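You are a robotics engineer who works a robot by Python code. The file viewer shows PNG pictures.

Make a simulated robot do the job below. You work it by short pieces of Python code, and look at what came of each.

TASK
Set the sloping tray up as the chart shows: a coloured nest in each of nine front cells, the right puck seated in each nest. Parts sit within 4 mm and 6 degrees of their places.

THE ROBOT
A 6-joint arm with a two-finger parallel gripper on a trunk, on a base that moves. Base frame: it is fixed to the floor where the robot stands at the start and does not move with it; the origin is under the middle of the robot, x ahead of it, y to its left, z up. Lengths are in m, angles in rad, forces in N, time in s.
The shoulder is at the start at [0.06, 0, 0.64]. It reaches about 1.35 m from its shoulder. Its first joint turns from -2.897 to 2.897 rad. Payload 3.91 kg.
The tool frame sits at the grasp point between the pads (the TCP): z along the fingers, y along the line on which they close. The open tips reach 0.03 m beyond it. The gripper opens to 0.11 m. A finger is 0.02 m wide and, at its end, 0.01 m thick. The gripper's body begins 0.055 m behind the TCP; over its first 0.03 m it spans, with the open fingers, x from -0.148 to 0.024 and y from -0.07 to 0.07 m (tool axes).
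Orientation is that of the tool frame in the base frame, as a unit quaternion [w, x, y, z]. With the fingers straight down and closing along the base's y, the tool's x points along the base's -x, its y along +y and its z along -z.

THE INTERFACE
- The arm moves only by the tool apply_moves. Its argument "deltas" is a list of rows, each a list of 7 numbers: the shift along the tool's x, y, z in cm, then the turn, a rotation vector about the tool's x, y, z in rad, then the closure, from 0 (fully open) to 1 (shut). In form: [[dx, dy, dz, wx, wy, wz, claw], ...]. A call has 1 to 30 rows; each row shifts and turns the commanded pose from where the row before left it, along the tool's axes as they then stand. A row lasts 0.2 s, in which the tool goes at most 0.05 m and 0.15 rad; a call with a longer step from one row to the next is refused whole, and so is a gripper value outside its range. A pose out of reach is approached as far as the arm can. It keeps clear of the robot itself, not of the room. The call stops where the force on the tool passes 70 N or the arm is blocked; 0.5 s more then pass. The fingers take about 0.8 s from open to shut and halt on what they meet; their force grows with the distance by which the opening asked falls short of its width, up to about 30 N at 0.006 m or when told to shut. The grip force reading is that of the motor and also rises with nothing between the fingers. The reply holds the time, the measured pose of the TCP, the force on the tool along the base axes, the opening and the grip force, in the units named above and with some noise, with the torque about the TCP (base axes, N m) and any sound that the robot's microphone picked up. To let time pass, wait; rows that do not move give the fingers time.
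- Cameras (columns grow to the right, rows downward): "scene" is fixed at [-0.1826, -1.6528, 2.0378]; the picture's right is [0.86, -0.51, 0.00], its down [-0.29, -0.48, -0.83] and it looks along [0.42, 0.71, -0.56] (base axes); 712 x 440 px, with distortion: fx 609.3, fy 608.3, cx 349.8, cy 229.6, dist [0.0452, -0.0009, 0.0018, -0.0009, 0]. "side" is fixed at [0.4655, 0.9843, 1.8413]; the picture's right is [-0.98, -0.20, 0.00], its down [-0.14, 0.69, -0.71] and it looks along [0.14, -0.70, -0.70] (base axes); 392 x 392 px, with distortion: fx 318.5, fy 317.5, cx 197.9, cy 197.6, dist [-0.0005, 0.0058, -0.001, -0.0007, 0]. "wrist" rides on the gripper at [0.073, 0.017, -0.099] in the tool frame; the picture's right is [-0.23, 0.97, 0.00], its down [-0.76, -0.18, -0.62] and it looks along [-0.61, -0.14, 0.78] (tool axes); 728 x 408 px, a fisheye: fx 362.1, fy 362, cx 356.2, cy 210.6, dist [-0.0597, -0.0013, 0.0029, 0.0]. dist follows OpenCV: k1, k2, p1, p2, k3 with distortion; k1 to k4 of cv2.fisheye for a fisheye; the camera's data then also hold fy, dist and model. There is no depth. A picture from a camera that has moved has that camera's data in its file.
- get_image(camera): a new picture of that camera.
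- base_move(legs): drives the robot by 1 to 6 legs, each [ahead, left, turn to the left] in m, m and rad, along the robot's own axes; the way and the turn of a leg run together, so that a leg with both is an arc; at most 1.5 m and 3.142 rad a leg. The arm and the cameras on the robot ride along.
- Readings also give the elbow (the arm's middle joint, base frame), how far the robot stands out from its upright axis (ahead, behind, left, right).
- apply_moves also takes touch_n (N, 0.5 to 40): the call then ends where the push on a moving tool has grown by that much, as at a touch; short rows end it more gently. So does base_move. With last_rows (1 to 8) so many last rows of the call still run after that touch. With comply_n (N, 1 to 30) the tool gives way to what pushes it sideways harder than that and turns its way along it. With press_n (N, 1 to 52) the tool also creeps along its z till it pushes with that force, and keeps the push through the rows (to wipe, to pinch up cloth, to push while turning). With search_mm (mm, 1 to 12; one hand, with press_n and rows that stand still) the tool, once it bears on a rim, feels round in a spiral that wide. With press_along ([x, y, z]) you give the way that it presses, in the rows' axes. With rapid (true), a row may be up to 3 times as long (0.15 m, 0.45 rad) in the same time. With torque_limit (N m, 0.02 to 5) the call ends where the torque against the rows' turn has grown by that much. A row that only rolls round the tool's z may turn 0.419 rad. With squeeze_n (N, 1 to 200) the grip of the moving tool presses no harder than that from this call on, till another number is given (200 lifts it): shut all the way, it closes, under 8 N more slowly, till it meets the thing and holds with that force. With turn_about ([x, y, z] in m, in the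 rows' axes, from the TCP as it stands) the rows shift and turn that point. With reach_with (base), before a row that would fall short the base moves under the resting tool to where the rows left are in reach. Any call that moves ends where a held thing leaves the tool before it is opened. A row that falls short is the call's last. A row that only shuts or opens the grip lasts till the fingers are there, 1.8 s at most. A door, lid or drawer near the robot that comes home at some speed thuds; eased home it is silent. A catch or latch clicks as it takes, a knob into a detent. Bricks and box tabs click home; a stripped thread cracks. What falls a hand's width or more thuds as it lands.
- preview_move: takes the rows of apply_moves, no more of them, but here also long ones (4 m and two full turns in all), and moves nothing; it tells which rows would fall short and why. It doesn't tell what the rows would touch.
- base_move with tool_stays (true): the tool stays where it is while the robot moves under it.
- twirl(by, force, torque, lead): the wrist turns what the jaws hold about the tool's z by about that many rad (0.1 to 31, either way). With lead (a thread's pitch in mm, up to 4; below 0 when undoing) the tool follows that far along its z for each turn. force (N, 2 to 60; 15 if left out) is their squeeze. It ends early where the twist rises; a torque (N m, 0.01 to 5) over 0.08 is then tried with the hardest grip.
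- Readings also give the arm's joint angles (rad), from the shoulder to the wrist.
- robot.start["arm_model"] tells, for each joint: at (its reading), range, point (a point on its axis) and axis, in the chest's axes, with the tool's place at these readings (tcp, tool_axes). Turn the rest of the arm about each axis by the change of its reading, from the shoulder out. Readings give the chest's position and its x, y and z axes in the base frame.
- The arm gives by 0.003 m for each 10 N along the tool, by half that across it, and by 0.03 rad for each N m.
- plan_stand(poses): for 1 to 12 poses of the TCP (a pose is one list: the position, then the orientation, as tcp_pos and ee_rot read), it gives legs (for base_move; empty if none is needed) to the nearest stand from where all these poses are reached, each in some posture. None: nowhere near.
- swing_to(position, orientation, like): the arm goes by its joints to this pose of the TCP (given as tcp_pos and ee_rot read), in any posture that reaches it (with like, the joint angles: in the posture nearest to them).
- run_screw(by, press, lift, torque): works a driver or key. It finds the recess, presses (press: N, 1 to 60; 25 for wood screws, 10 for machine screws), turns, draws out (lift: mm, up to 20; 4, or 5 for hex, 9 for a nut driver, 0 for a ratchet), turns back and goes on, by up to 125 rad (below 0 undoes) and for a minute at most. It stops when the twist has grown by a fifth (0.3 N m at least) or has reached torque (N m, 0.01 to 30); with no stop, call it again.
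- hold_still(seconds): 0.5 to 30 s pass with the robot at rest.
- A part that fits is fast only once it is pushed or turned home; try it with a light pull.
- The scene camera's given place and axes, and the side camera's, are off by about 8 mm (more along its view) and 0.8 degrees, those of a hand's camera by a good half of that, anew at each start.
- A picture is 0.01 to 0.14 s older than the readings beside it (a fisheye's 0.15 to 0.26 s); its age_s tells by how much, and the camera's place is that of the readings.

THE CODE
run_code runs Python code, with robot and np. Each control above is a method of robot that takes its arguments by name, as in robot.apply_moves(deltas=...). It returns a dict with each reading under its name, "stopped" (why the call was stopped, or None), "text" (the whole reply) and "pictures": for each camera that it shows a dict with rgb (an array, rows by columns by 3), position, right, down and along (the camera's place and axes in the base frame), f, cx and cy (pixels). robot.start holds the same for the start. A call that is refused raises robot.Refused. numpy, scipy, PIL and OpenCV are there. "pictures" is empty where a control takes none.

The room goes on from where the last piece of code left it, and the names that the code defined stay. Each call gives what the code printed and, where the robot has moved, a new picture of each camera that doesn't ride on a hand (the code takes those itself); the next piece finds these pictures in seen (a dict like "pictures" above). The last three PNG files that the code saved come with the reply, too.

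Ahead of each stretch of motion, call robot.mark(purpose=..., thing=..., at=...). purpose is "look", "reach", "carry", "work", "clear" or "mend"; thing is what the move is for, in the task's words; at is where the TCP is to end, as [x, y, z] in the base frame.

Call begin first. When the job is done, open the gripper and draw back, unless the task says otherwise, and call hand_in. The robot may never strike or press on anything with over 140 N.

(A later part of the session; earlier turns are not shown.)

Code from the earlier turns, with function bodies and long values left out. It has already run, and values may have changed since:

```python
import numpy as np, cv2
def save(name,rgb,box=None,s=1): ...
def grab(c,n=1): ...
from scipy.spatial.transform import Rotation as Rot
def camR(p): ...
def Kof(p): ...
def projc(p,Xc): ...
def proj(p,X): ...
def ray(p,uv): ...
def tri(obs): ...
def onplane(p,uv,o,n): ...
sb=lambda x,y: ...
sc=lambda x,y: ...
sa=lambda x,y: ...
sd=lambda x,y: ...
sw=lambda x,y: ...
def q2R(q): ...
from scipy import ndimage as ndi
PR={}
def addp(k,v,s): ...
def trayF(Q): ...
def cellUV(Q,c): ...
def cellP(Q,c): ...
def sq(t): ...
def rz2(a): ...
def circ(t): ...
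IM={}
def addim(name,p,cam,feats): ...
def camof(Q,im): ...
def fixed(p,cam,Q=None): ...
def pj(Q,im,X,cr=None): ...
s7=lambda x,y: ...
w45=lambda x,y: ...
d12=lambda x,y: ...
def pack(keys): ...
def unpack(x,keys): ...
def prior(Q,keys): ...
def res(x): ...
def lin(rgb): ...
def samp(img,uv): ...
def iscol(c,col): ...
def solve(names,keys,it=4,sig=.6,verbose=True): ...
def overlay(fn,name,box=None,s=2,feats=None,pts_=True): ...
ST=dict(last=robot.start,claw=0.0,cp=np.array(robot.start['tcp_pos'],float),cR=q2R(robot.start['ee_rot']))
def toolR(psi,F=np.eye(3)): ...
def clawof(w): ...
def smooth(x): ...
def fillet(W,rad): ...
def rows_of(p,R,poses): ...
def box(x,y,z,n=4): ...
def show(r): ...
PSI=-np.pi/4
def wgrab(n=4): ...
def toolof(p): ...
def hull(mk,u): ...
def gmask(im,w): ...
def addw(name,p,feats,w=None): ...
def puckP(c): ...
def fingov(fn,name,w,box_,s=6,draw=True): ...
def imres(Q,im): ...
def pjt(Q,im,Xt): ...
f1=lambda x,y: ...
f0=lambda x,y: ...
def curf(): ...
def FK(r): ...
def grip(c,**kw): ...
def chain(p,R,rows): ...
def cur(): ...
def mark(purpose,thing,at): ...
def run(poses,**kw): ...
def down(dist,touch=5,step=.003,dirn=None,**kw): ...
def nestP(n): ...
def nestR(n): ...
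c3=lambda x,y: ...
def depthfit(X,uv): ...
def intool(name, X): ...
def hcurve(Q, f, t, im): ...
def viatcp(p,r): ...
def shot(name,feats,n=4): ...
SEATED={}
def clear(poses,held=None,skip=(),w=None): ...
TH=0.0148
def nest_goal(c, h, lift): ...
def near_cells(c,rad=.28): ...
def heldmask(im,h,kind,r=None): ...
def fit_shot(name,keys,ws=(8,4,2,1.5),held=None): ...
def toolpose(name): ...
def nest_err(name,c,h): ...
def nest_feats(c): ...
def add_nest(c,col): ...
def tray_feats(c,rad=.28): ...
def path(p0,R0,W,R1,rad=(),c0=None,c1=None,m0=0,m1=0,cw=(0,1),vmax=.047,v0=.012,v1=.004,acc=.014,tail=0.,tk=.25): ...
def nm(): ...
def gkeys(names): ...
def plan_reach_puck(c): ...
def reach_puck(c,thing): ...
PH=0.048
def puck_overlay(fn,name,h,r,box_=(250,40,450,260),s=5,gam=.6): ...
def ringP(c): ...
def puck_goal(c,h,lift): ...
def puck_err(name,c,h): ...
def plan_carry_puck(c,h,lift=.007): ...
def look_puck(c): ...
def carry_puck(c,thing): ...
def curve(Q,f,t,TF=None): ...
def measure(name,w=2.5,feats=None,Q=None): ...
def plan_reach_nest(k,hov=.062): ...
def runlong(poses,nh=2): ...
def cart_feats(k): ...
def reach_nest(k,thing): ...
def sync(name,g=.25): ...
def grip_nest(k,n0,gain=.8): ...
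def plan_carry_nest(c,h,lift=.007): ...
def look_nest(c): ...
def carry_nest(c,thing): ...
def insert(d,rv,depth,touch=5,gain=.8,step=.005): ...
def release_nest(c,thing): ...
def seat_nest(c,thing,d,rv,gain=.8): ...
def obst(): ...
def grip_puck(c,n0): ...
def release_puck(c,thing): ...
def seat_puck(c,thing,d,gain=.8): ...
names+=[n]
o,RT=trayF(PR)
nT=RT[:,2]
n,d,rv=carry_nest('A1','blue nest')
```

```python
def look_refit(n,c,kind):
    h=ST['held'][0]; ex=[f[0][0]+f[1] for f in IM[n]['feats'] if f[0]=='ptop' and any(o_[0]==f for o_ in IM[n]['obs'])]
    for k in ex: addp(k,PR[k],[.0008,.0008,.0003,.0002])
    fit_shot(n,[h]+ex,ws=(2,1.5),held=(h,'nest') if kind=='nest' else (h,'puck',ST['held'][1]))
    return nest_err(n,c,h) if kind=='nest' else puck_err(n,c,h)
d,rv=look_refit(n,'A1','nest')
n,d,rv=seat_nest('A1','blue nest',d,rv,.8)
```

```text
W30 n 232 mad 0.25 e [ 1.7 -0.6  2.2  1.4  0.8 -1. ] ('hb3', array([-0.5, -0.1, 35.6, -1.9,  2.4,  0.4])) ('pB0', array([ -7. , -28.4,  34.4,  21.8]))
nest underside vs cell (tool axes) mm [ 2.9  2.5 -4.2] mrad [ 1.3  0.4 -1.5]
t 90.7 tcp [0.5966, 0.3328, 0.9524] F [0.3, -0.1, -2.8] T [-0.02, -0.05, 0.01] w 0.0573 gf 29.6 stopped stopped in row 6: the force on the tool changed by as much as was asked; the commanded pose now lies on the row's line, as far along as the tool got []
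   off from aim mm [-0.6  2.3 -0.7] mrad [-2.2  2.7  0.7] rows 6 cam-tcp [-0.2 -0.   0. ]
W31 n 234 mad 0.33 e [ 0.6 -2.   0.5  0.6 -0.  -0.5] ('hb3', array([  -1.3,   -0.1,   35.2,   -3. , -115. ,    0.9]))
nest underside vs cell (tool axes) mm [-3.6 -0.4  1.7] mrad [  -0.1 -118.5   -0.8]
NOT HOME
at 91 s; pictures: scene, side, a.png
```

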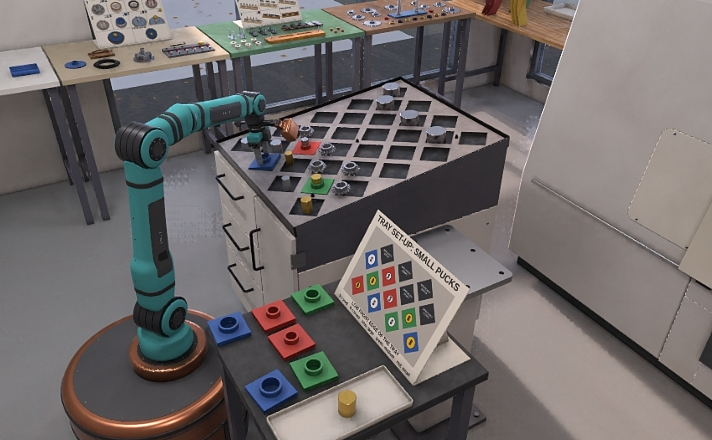

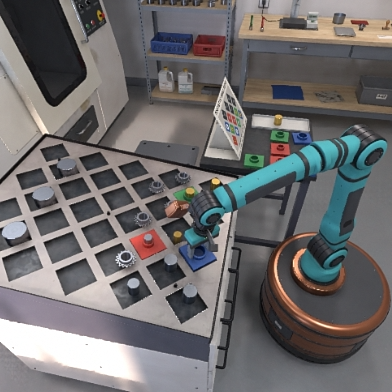

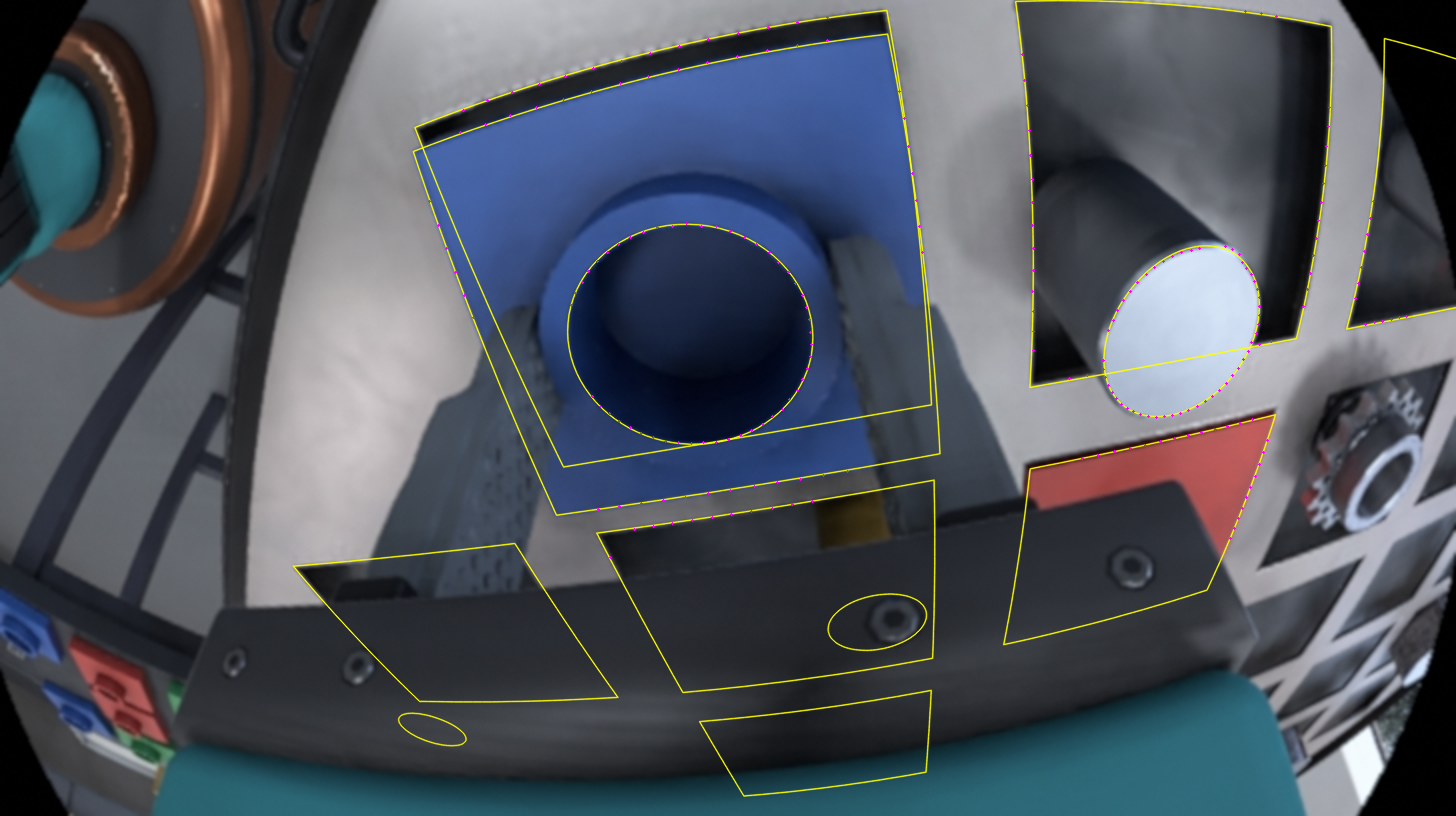

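```python
def align(d,rv,lift,gain=1.,nrows=2,nh=2,lever=None):
    # put the held thing's underside `lift` above the rim, centred, turning about that underside
    o,RT=trayF(PR); B=toolR(PSI,RT); h=ST['held'][0]; v=PR[h]; Rh=Rot.from_rotvec(v[3:]).as_matrix()
    L=ST['cR']@(v[:3]+Rh[:,2]*(TH if isinstance(ST['held'][1],str) else PH)); poses=[]; sh=-B@np.r_[gain*d[:2],d[2]+lift]
    for i in range(nrows):
        f=float(smooth((i+1)/nrows)) if nrows>2 else (i+1)/nrows; dR=B@Rot.from_rotvec(-np.array(rv)*f).as_matrix()@B.T
        poses.append((ST['cp']+sh*f+L-dR@L,dR@ST['cR'],ST['claw']))
    return run(poses+[poses[-1]]*nh)
mark('mend','blue nest',cellP(PR,'A1')+nT*.037)
r=align(d,rv*[0,1,0],.0025,nrows=4)
n,d,rv=look_nest('A1')
```

```text
t 92.4 tcp [0.5982, 0.3304, 0.9572] F [-0.5, -0.6, -1.5] T [0.03, 0.03, -0.01] w 0.0573 gf 29.4 stopped None ['mean force: [0.37, -0.08, -2.29]']
   off from aim mm [-0.4  1.3 -0.3] mrad [-1.7 -3.5 -0.8] rows 6 cam-tcp [-0.4  0.1  0.9]
W32 n 236 mad 0.38 e [ 0.1  0.1  0.6  0.6  0.5 -0.4] ('hb3', array([  -1.1,   -0.1,   35.1,   -3.8, -115.2,   -0.5]))
nest underside vs cell (tool axes) mm [-0.4 -0.1 -2.7] mrad [-4.4 -2.7 -0.2]
at 92 s; pictures: scene, side, a.png
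```

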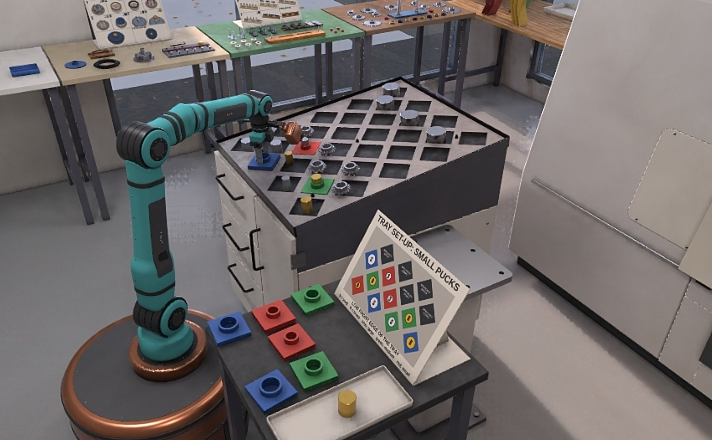

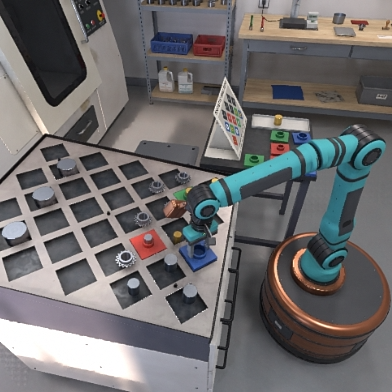

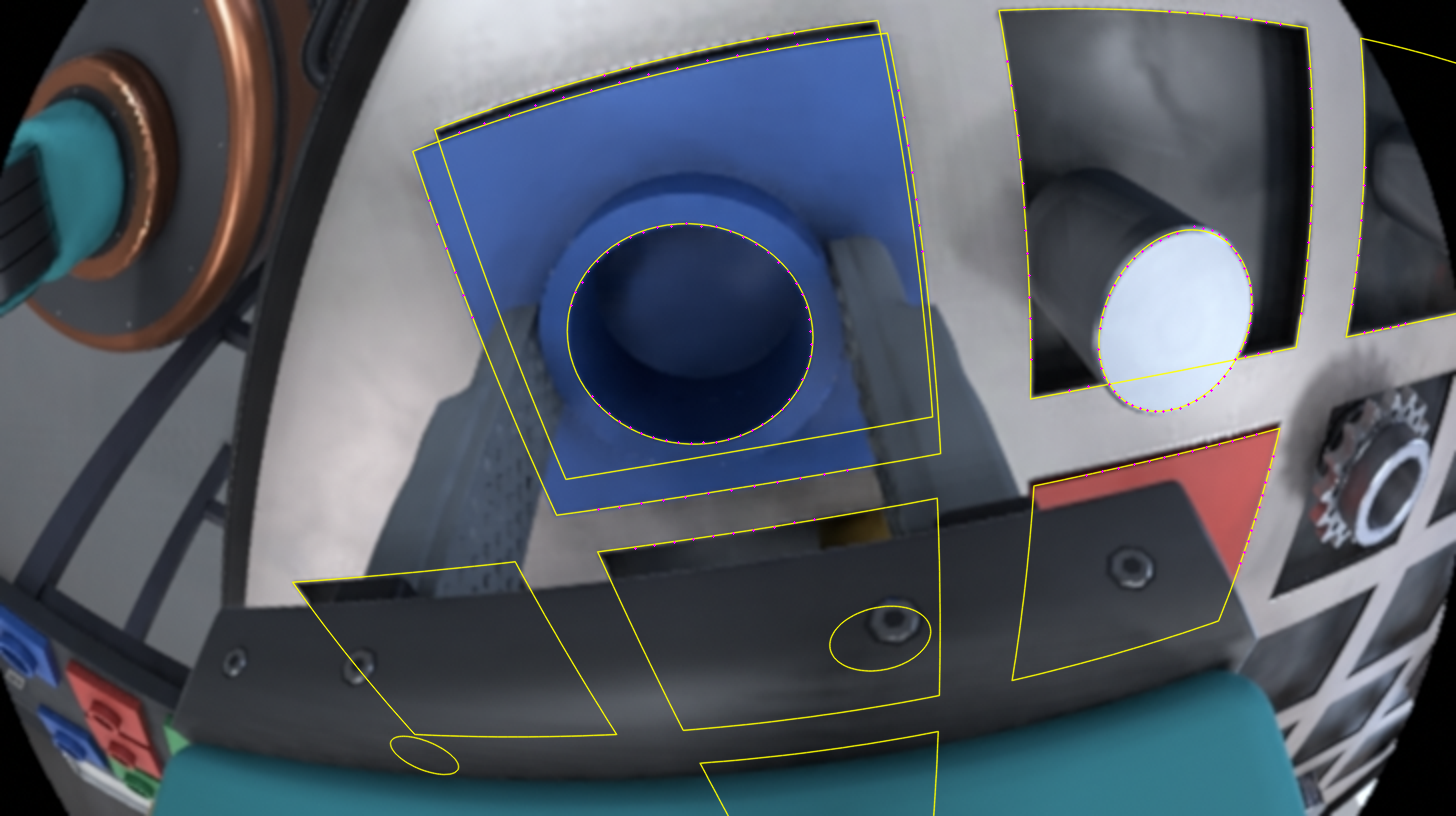

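```python
mark('carry','blue nest',cellP(PR,'A1')+nT*.037)
n,d,rv=seat_nest('A1','blue nest',d,rv*0,1.0)
```

```text
t 94.4 tcp [0.6003, 0.3306, 0.9418] F [0.2, -0.3, -1.4] T [-0.07, -0.02, 0.01] w 0.0573 gf 30.4 stopped stopped in row 6: the force on the tool changed by as much as was asked; the commanded pose now lies on the row's line, as far along as the tool got []
   off from aim mm [-0.   1.1 -0.3] mrad [-3.2 -1.1 -3.2] rows 6 cam-tcp [0.1 0.6 0.1]
W33 n 208 mad 0.26 e [ 0.6 -1.   1.9  0.3 -0.5 -1. ] ('hb3', array([  -1.3,   -0.1,   35.2,   -4. , -111.9,    0.4]))
nest underside vs cell (tool axes) mm [-0.8 -0.3 13.2] mrad [-4.3  0.5  0.5]
t 94.9 tcp [0.5985, 0.3293, 0.9405] F [0.2, -0.4, 0.0] T [-0.03, -0.02, 0.0] w 0.0751 gf 0.0 stopped None ['mean force: [0.13, 0.39, -0.14]']
W34 n 209 mad 0.27 e [-0.9 -1.9  1.   1.3  0.1  0.2] ('nA1', array([-0.3, -0.9, -0.4])) ('tz', array([1.8]))
   sync mrad [-3.3 -1.7 -0.2]
at 95 s; pictures: scene, side, a.png
```

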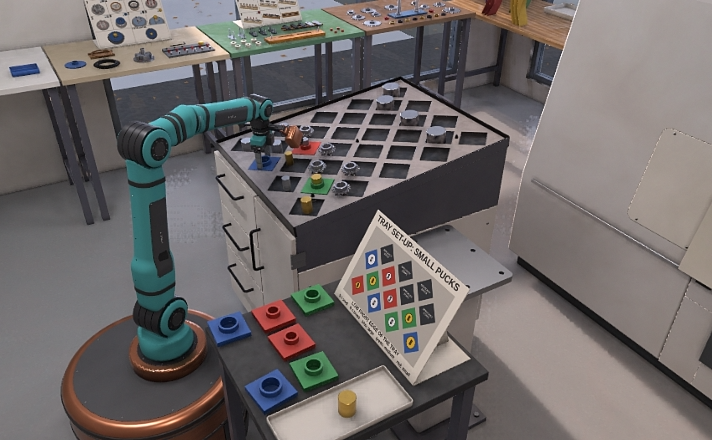

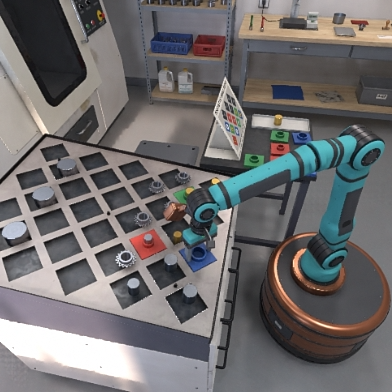

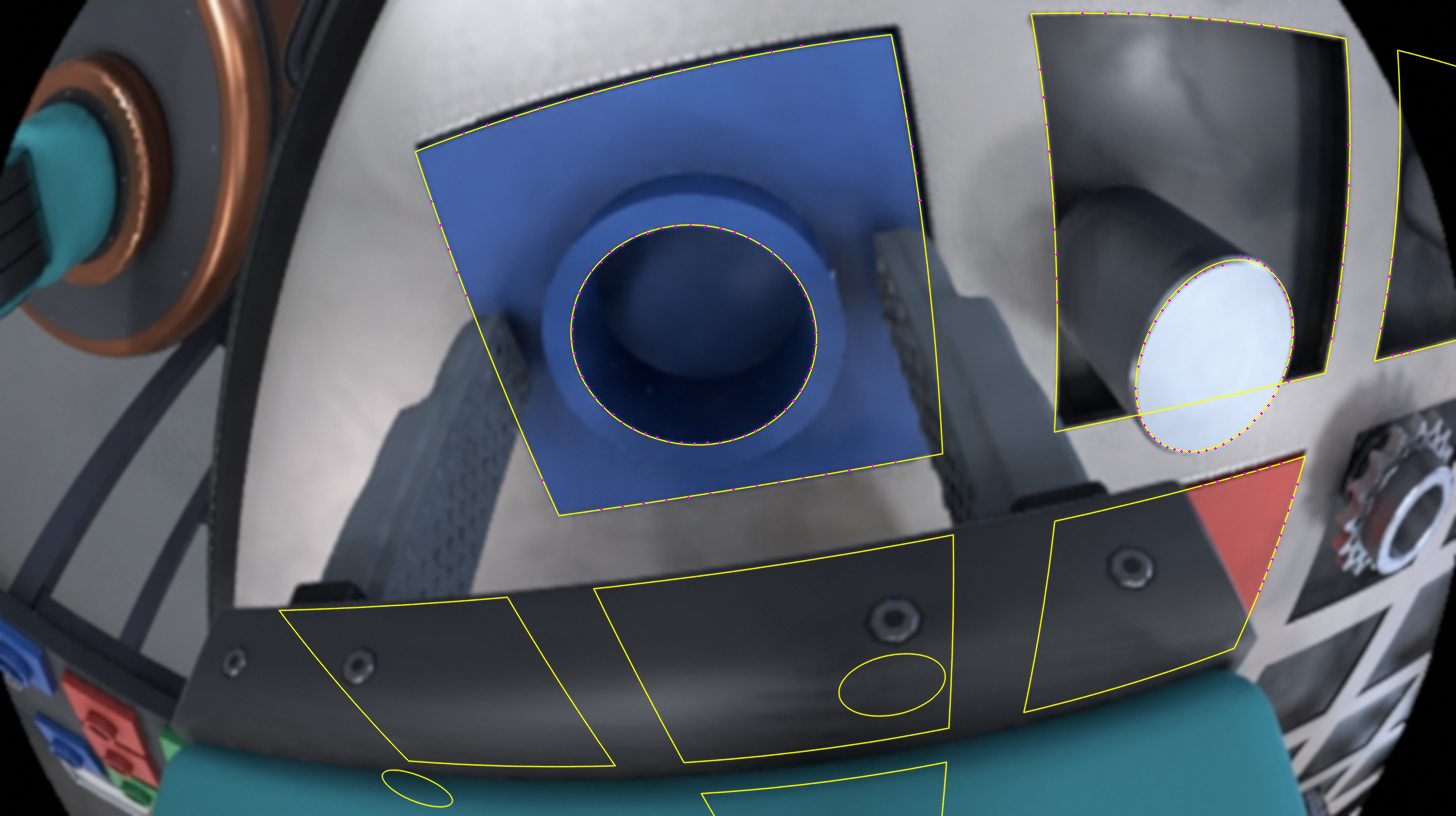

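```python
n,X=reach_puck('A0','large steel puck')
```

```text
(12, [('nA1', 7), ('pA0', 10), ('pB0', 33), ('screw', 35), ('pB1', 49)])
t 97.8 tcp [0.5928, 0.4909, 0.951] F [0.1, -0.2, -0.3] T [0.02, 0.0, -0.01] w 0.0673 gf 0.1 stopped None []
   off from aim mm [-0.9 -0.5 -0.3] mrad [-2.8  0.1 -3.4] rows 13 cam-tcp [ 1.5  0.7 -0. ]
W35 n 122 mad 0.24 e [-1.3  0.5 -0.8  1.   0.2  0.9]
W35 n 116 mad 0.24 e [-0.3  0.1 -0.3  0.8 -0.   0.9] ('pA0', array([ -4. , -24.2,  34.7,  22.3]))
puck top in tool mm [-0.4 -0.2 14.1] axis [0.0016 0.0041 1.    ]
at 98 s; pictures: scene, side, a.png
```

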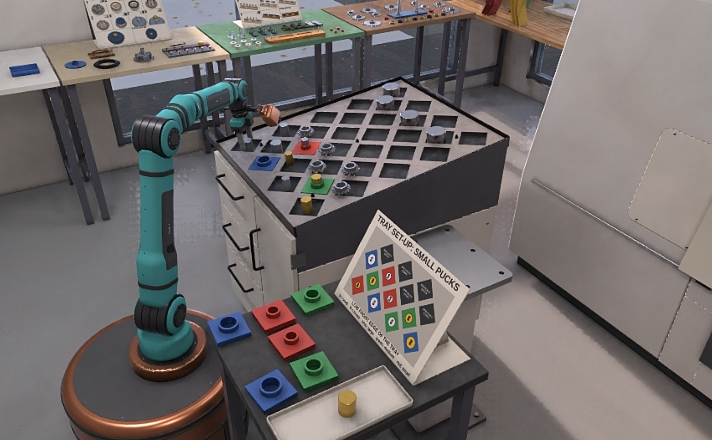

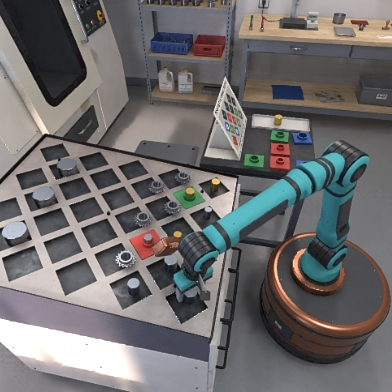

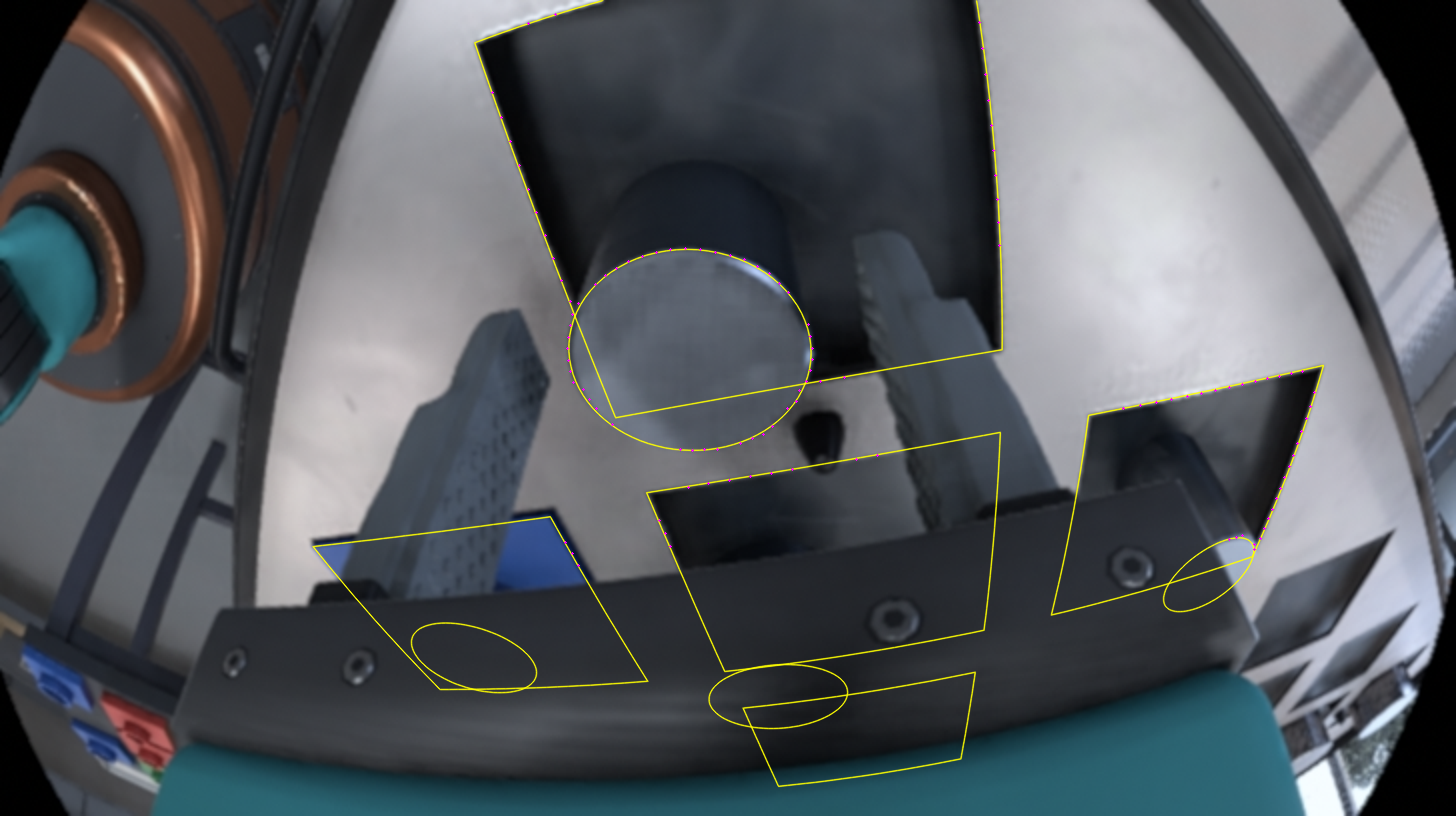

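```python
WA0=n
n1=grip_puck('A0',n)
def plan_carry_puck(c,h,lift=.010):
    p0,R0=ST['cp'],ST['cR']; tgt,R1=puck_goal(c,h,lift); hh=lambda p:(p-o)@nT; H=.132
    return path(p0,R0,[p0+nT*(H-hh(p0)),tgt+nT*(H-hh(tgt)),tgt],R1,rad=[(.035,.05),(.05,.03)],m0=.04,m1=.04,vmax=.038,acc=.01,v0=.009,tail=.025,tk=.35,v1=.003)
n,d,rv=carry_puck('A1','large steel puck')
```

```text
t 98.9 tcp [0.5924, 0.491, 0.9512] F [-1.6, -1.6, 0.1] T [-0.03, 0.0, -0.05] w 0.0443 gf 29.7 stopped None ['mean force: [-0.65, -0.09, -0.1]']
W36 n 99 mad 0.18 e [ 0.9  0.2 -1.3  0.6  0.2  0.5] ('hpA0', array([-0.7, -0.1, 13.8, -0.1,  1.5,  0. ]))
   sync mrad [ 1.  -0.7 -2.5]
(13, [('screw', 25), ('pB0', 52), ('pB1', 63), ('rim', 94), ('sC1', 105)])
t 102.0 tcp [0.5913, 0.3338, 0.9959] F [0.1, -0.2, -6.4] T [0.03, 0.02, -0.01] w 0.0443 gf 29.8 stopped None ['mean force: [-0.08, -0.27, -6.23]']
   off from aim mm [-0.1  1.   1.7] mrad [-0.4  1.  -3.9] rows 15 cam-tcp [ 0.3 -1.1  1.3]
W37 n 243 mad 0.28 e [-0.6 -0.3  0.4 -0.  -0.1  0.7] ('hpA0', array([-0.7, -0.2, 13.9,  0.2,  1.6, -0. ]))
W37 n 243 mad 0.29 e [-0.1 -0.4  0.2 -0.3 -0.1  0.9] ('hpA0', array([-0.7, -0.2, 13.9,  0.1,  1.6, -0. ])) ('nA1', array([-0.6, -0.8,  0.3]))
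puck foot vs bore (tool axes) mm [  0.5   0.2 -12. ] mrad [-0.   0.5  1.5]
at 102 s; pictures: scene, side, c.png, b.png
```

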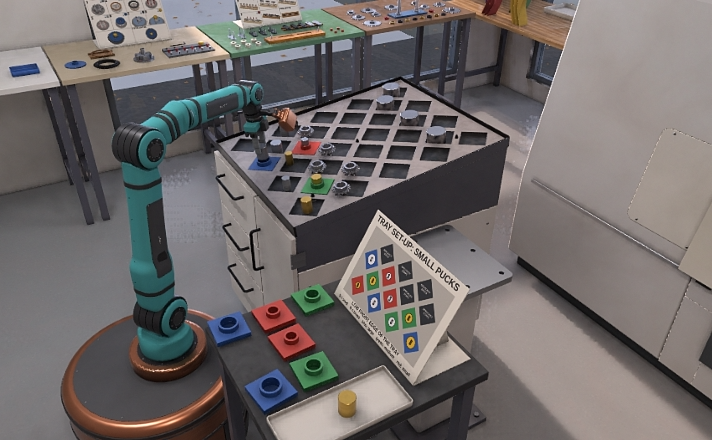

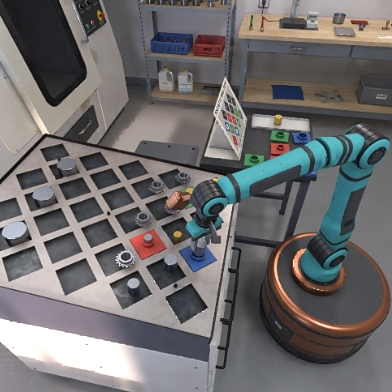

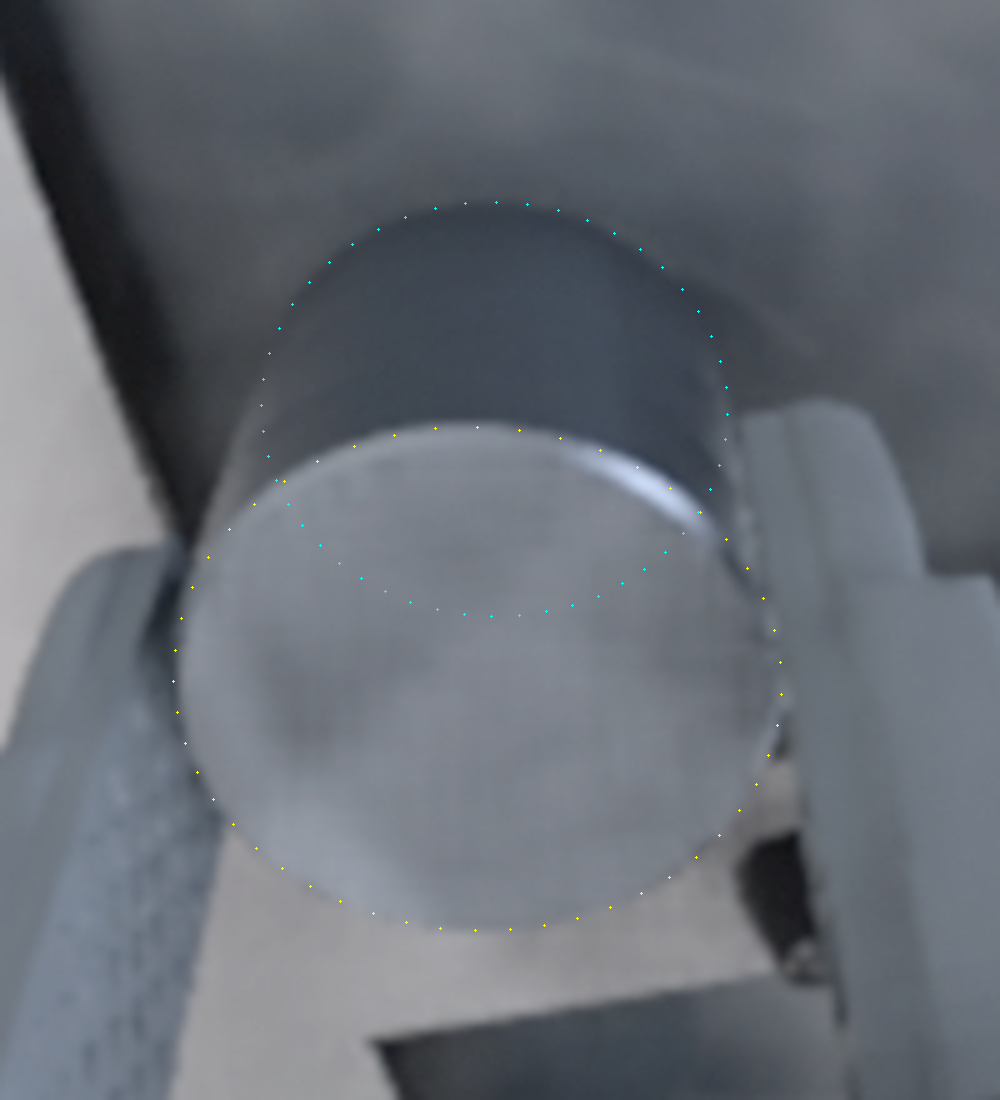

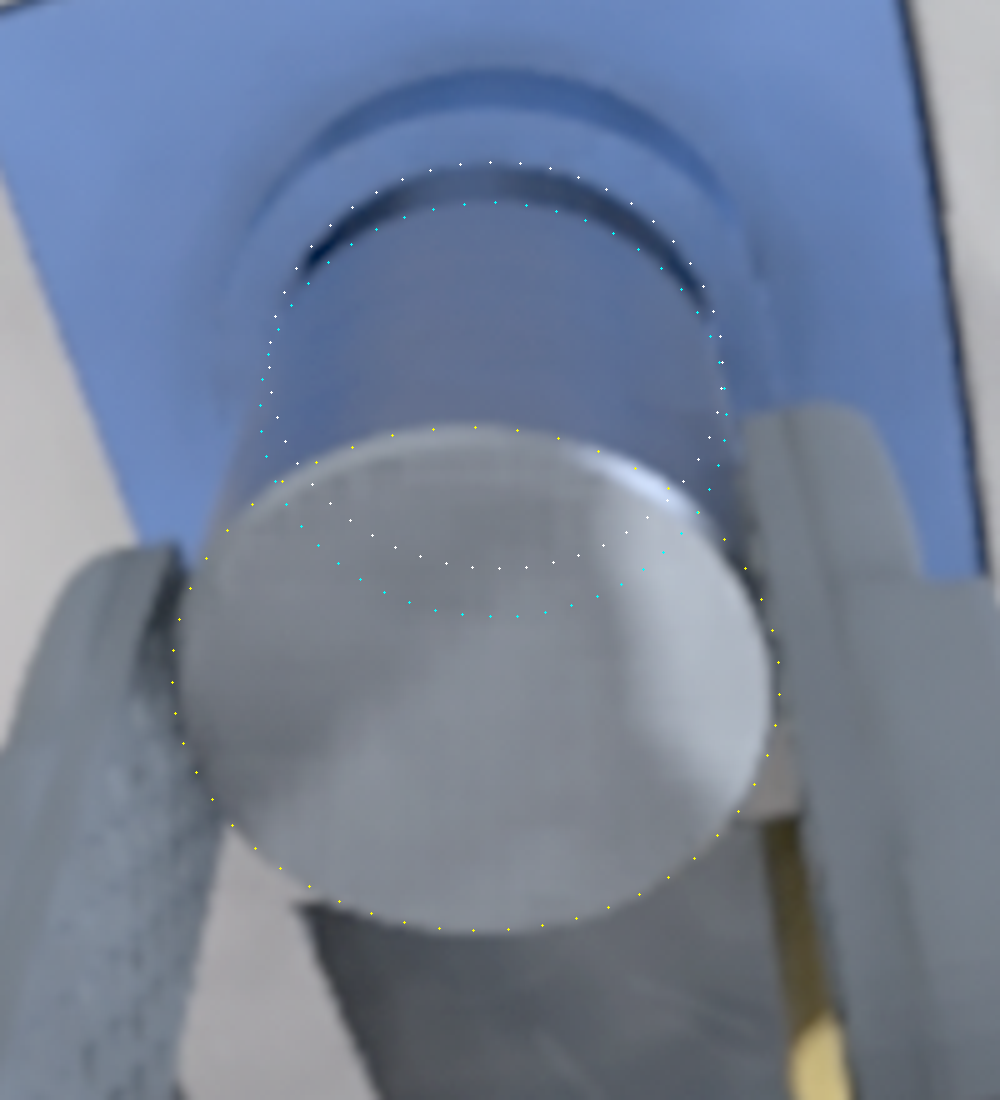

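```python
def finish_puck(c,thing,d):
    if -d[2]>.006 or np.hypot(*d[:2])>.0012:
        align(d,np.zeros(3),.003,gain=.7); n,d,rv=look_puck(c)
    if np.hypot(*d[:2])>.002: print('STILL OFF'); return n,d,rv
    return seat_puck(c,thing,d,.7)
n,d,rv=finish_puck('A1','large steel puck',d)
```

```text
t 102.9 tcp [0.5929, 0.3327, 0.9878] F [-0.1, 0.3, -5.3] T [-0.01, 0.04, -0.03] w 0.0443 gf 30.1 stopped None ['mean force: [-0.19, 0.33, -6.49]']
   off from aim mm [0.3 0.2 2.5] mrad [ 0.   0.8 -2.5] rows 4 cam-tcp [ 0.2 -0.5  1.2]
W38 n 219 mad 0.32 e [-0.5 -0.3 -0.1 -0.1  0.6 -0.3] ('hpA0', array([-0.7, -0.2, 13.9,  0.1,  1.6, -0. ]))
W38 n 217 mad 0.3 e [-0.5 -0.3  0.  -0.1  0.5 -0.3] ('hpA0', array([-0.7, -0.2, 14. ,  0.1,  1.6, -0. ])) ('nA1', array([-0.6, -0.9,  0.4]))
puck foot vs bore (tool axes) mm [-0.4  0.5 -2.5] mrad [-0.   0.4  0.9]
t 105.5 tcp [0.5974, 0.3334, 0.9574] F [-1.3, -0.5, -4.4] T [0.01, 0.07, -0.01] w 0.0443 gf 29.4 stopped stopped in row 9: the force on the tool changed by as much as was asked; the commanded pose now lies on the row's line, as far along as the tool got []
   off from aim mm [1.5 1.  2.7] mrad [ 0.3  0.8 -1.4] rows 9 cam-tcp [ 1.3  0.1 -0.5]
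W39 n 208 mad 0.41 e [ 0.6  1.   1.3 -0.5 -0.1  0.1] ('hpA0', array([-0.6, -0.2, 13.8,  0.1,  1.5, -0. ]))
W39 n 205 mad 0.28 e [-0.5 -0.4 -0.2 -0.6  0.4 -0.2] ('hpA0', array([-0.7, -0.2, 13.9,  0. ,  1.6, -0. ])) ('nA1', array([-0.4, -0.3, -0.3]))
puck foot vs bore (tool axes) mm [ 0.2  0.8 27.1] mrad [0.7 0.1 0.6]
t 106.1 tcp [0.5966, 0.3339, 0.9581] F [-0.1, 0.6, -0.4] T [-0.01, 0.03, 0.03] w 0.0628 gf 0.0 stopped None ['mean force: [-0.57, -0.16, -1.55]']
W40 n 209 mad 0.29 e [-0.1 -1.3  1.1 -0.7  0.   0.2] ('sA1', array([ 0.1, -0. , 39.3, 22.4])) ('nA1', array([-0.3, -0.4, -0.5]))
   sync mrad [-0.7  1.8 -0.7]
at 106 s; pictures: scene, side, b.png, a.png
```

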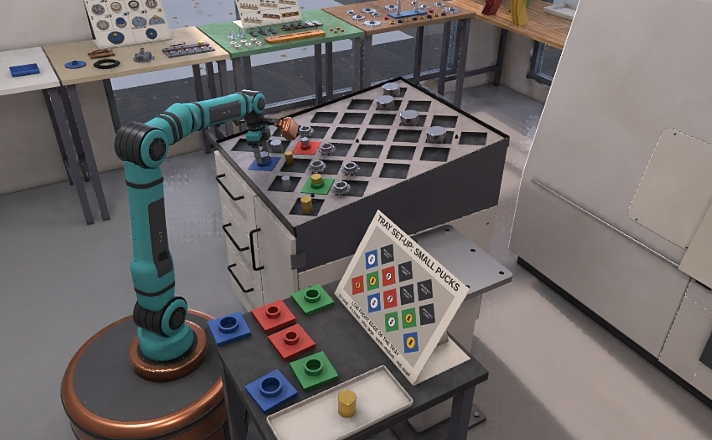

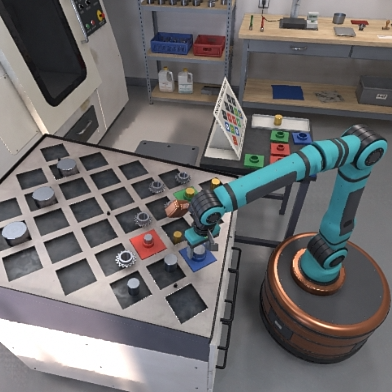

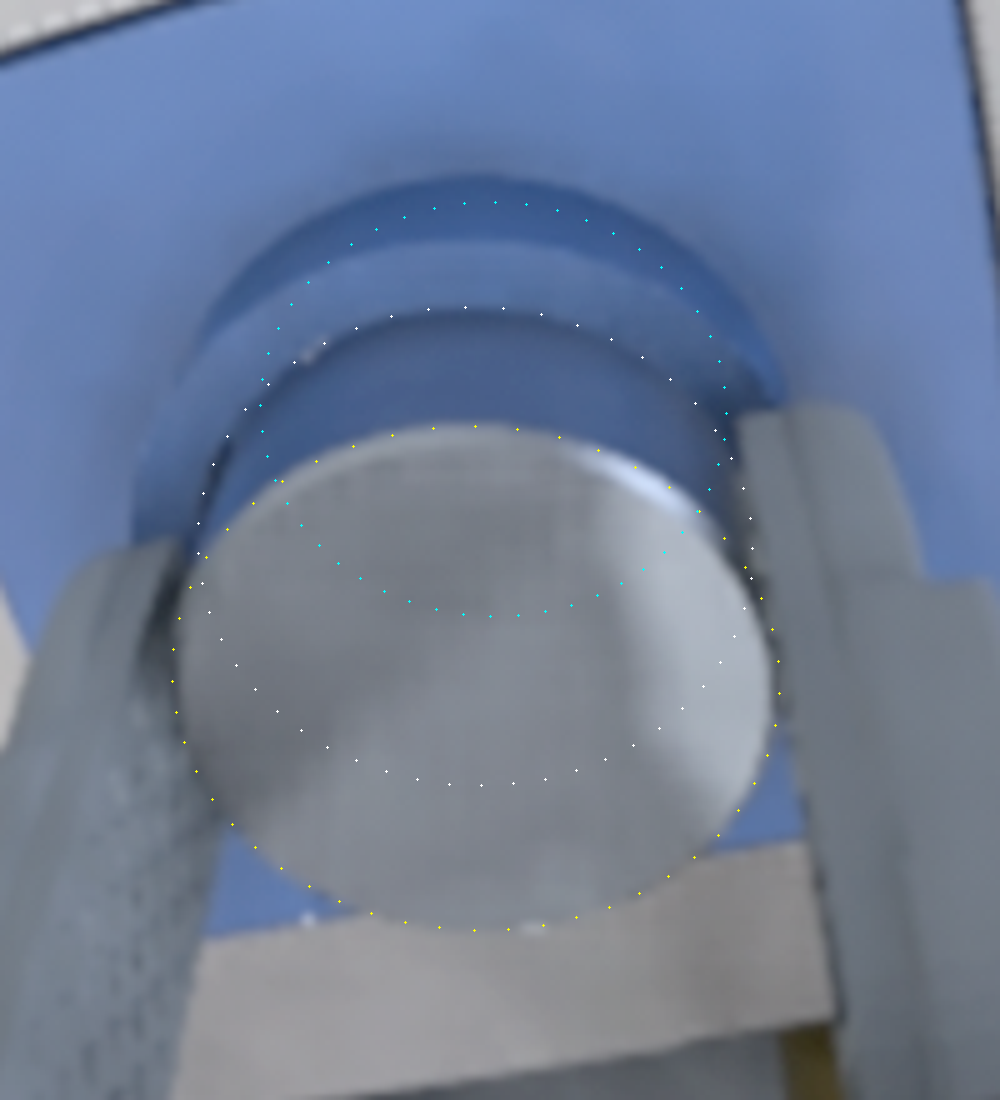

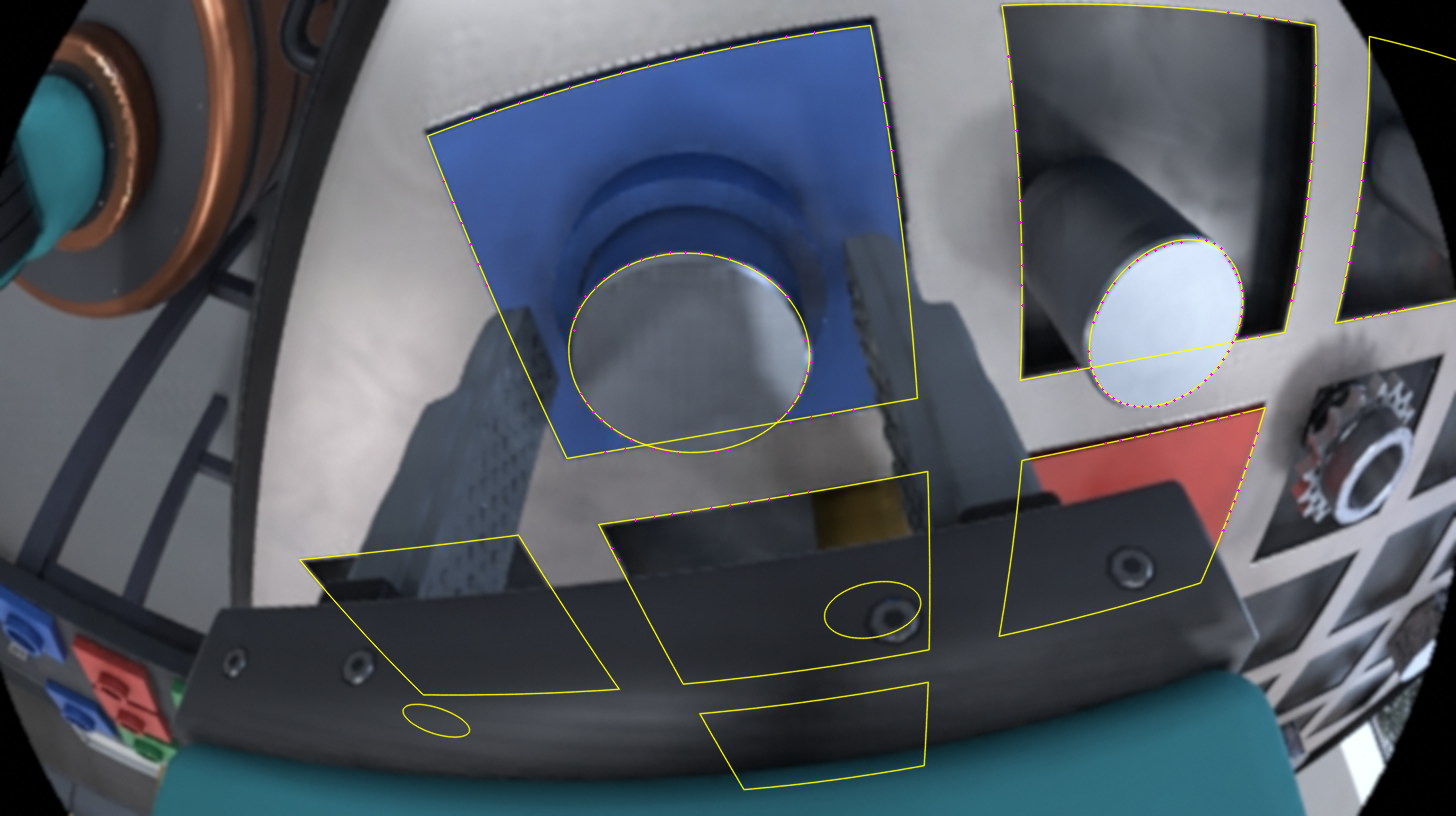

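```python
_curve3=curve
def curve(Q,f,t,TF=None):
    if f[0]=='rim':
        o,R=TF or trayF(Q); a=f[2]+(t-2)*.09; k=Q['rim']; z=np.zeros(len(t))
        L={'F':np.c_[z+k[0],a,z],'L':np.c_[a,z+k[1],z],'R':np.c_[a,z+k[2],z]}[f[1]]; return o+L@R.T
    return _curve3(Q,f,t,TF)
_measure=measure
def measure(name,w=2.5,feats=None,Q=None):
    im=IM[name]; F=im['feats'] if feats is None else feats; _measure(name,w,[f for f in F if f[0]!='rim'],Q)
    img=im['p']['rgb'].astype(np.float32); o,R=trayF(PR); cr=camof(PR,im)
    for f in F:
        if f[0]!='rim': continue
        t=np.linspace(0,4,50); X=curve(PR,f,t); Lc=(X-o)@R; k=PR['rim']; u=pj(PR,im,X); tg=pj(PR,im,curve(PR,f,t+.01))-u; tg/=np.linalg.norm(tg,axis=1)[:,None]
        out={'F':-R[:,0],'L':R[:,1],'R':-R[:,1]}[f[1]]; nr=np.c_[tg[:,1],-tg[:,0]]; nr*=np.sign(((pj(PR,im,X+out*.002)-u)*nr).sum(1))[:,None]
        s=np.arange(-w-3,w+3.01,.25); pr=np.mean([samp(img,u[:,None]+nr[:,None]*s[None,:,None]+tg[:,None]*a) for a in(-1,0,1)],0).mean(-1)
        d=-ndi.gaussian_filter1d(pr,4,axis=1,order=1)*4; j=np.where(np.abs(s)<=w+1e-6,d,-1e9).argmax(1); I=np.arange(len(t)); a,b,c=d[I,j-1],d[I,j],d[I,j+1]
        ok=(b>=a)&(b>=c)&(b>6)&(u[:,0]>5)&(u[:,0]<722)&(u[:,1]>5)&(u[:,1]<402)&(((X-cr[0])@cr[1])[:,2]>.02)&(Lc[:,0]>k[0]-1e-5)&(Lc[:,1]<k[1]+1e-5)&(Lc[:,1]>k[2]-1e-5)
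        ok&=~im['mask'][np.clip(u[:,1].astype(int),0,407),np.clip(u[:,0].astype(int),0,727)]
        if ok.sum()>=3: im['obs'].append((f,t[ok],(u+nr*(s[j]+.125*(a-c)/np.minimum(a-2*b+c,-1e-6))[:,None])[ok],nr[ok]))
def at_tray(name,x,y):
    im=IM[name]; pos,R=camof(PR,im); q=dict(im['p']); q.update(position=pos,right=R[:,0],down=R[:,1],along=R[:,2]); o,RT=trayF(PR)
    return RT.T@(onplane(q,sw(x,y),o,RT[:,2])[0]-o)
a,b,c=at_tray('W35',275,280),at_tray('W35',1300,220),at_tray('W1',300,402); print(a,b,c,at_tray('W1',190,150),at_tray('W23',243,350))
addp('rim',[a[0],b[1],c[1]],[.005]*3)
def rim_feats(c):
    u,v,_=cellUV(PR,c); F=[]
    if u<.1: F.append(('rim','F',v))
    if v>-.1: F.append(('rim','L',u+.05))
    if v<-.44: F.append(('rim','R',u+.05))
    return F
_tray_feats=tray_feats
def tray_feats(c,rad=.42): return _tray_feats(c,rad)+rim_feats(c)
for n_,c in(('W35','A0'),('W1','B2'),('W23','A1'),('W4','B2')):
    IM[n_]['feats']+=rim_feats(c); IM[n_]['mask']=gmask(IM[n_],IM[n_]['w'])
IM['W35']['feats']+=[('cell',c) for c in('E0','G0','F0')]
rn=['W35','W1','W23','W4']
for w in(5,3,1.5):
    for n_ in rn: measure(n_,w)
    sd_=solve(rn,['rim']+['e'+n_ for n_ in rn],2)
print(PR['rim'],sd_['rim'],PR['eW35'])
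for n_ in rn:
    for ob in IM[n_]['obs']:
        if ob[0][0]=='rim': e=imres(PR,dict(IM[n_],obs=[ob])) if 'tips' not in IM[n_] else imres(PR,{**{k:v for k,v in IM[n_].items() if k!='tips'},'obs':[ob]}); print(n_,ob[0],len(e),round(e.mean(),2),round(e.std(),2))
overlay('a.png','W35',None,2)
```

```text
[-0.1002 -0.0794  0.    ] [0.122  0.0904 0.    ] [-0.0192 -0.6418  0.    ] [-0.0987 -0.5482  0.    ] [-0.0966 -0.3009 -0.    ]
W35 225 mad px 0.24; W1 569 mad px 0.23; W23 215 mad px 0.36; W4 189 mad px 0.23; 
W35 224 mad px 0.24; W1 564 mad px 0.22; W23 201 mad px 0.34; W4 185 mad px 0.22; 
W35 219 mad px 0.23; W1 550 mad px 0.21; W23 178 mad px 0.3; W4 183 mad px 0.22; 
[-0.1002  0.0918 -0.6387] [0.005  0.0001 0.0002] [ 0.0002  0.0007 -0.0004  0.0009 -0.0001  0.0009]
W35 ('rim', 'L', np.float64(0.05)) 26 0.01 0.14
W1 ('rim', 'R', np.float64(0.14105629802349517)) 15 0.04 0.15
W4 ('rim', 'R', np.float64(0.14105629802349517)) 10 -0.05 0.06
at 106 s; pictures: a.png
```

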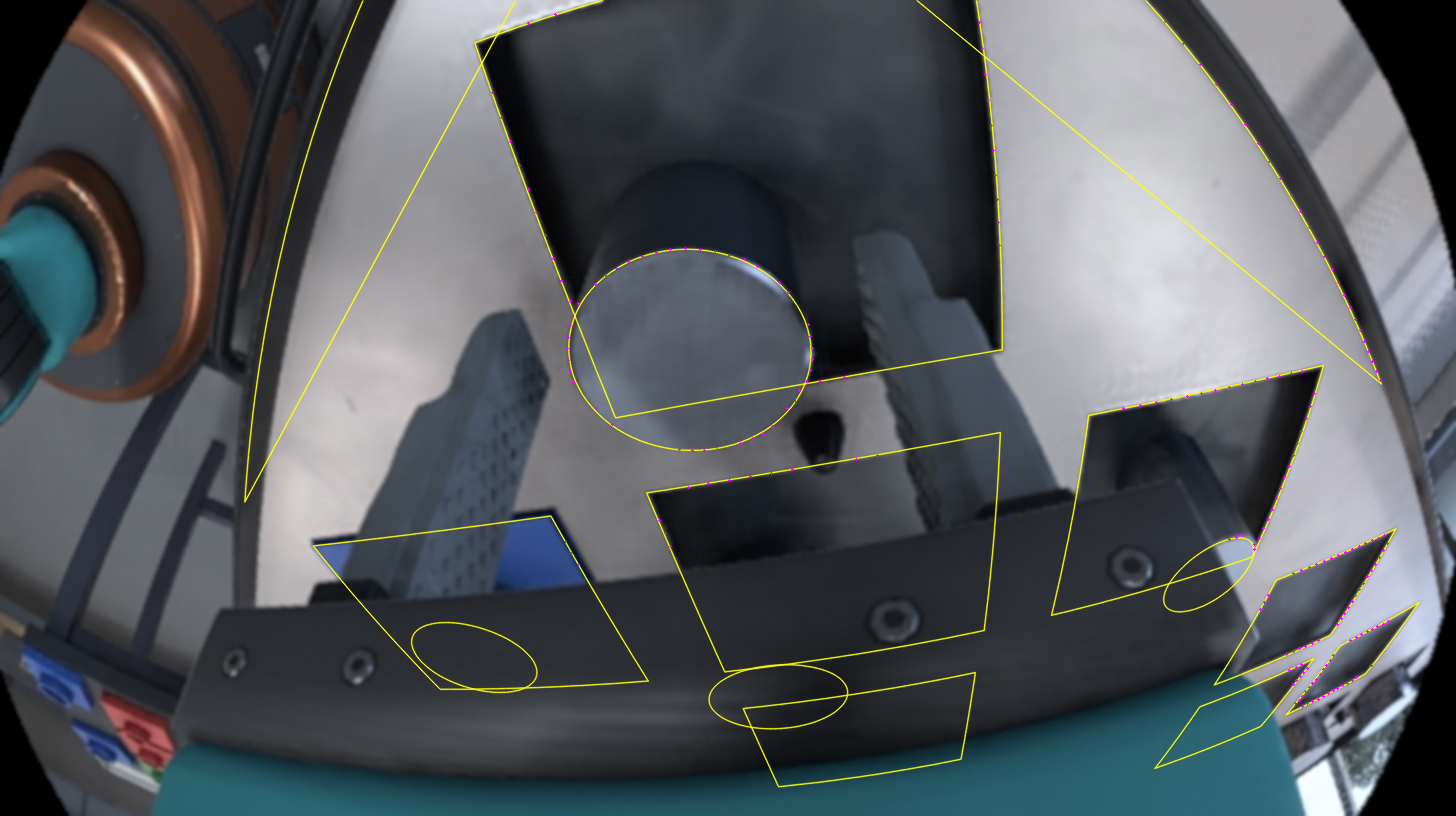

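```python
addp('rim',[-.092,PR['rim'][1],PR['rim'][2]],[.005]*3)
for w in(5,3,1.5):
    for n_ in rn: measure(n_,w)
    sd_=solve(rn,['rim']+['e'+n_ for n_ in rn],2,verbose=False)
print(PR['rim'],sd_['rim'],PR['eW35'])
for n_ in rn:
    for ob in IM[n_]['obs']:
        if ob[0][0]=='rim': e=imres(PR,{**{k:v for k,v in IM[n_].items() if k!='tips'},'obs':[ob]}); print(n_,ob[0],len(e),round(e.mean(),2),round(e.std(),2))
n=reach_nest('r2','red nest')
```

```text
[-0.0921  0.0918 -0.6387] [0.0001 0.0001 0.0002] [ 0.0004  0.0006 -0.0001  0.0009 -0.0002  0.0009]
W35 ('rim', 'F', np.float64(0.0)) 25 -0.05 0.1
W35 ('rim', 'L', np.float64(0.05)) 26 0.01 0.13
W1 ('rim', 'F', np.float64(-0.45528149011747576)) 21 -0.02 0.05
W1 ('rim', 'R', np.float64(0.14105629802349517)) 15 0.03 0.15
W23 ('rim', 'F', np.float64(-0.18211259604699032)) 23 0.07 0.08
W4 ('rim', 'F', np.float64(-0.45528149011747576)) 20 -0.07 0.1
W4 ('rim', 'R', np.float64(0.14105629802349517)) 10 -0.04 0.06
(24, [('nA1', 9), ('r2', 18), ('r2pl', 32), ('pB0', 38), ('b1pl', 43)])
t 112.2 tcp [0.3115, -0.3853, 0.8797] F [-0.1, 0.6, -0.3] T [-0.03, 0.01, 0.02] w 0.0628 gf 0.0 stopped None ['mean force: [0.05, 0.01, 0.03]']
   off from aim mm [ 0.8 -1.7  2.1] mrad [ 0.5 -2.4  0.4] rows 26 cam-tcp [-0.6 -0.3  1.6]
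W41 n 320 mad 0.33 e [ 1.7 -0.5 -1.4  0.5 -1.9  0.8]
W41 n 313 mad 0.16 e [ 1.4 -1.3 -1.4  0.3 -1.7  0.8] ('r2', array([ 310.5, -383.2,   16.4]))
nest in tool mm [ 3.8 -1.2 64. ] tool-aim [ 1.  -3.6  2. ] mrad [ 2.3 -1.8 -0.6]
at 112 s; pictures: scene, side, a.png
```

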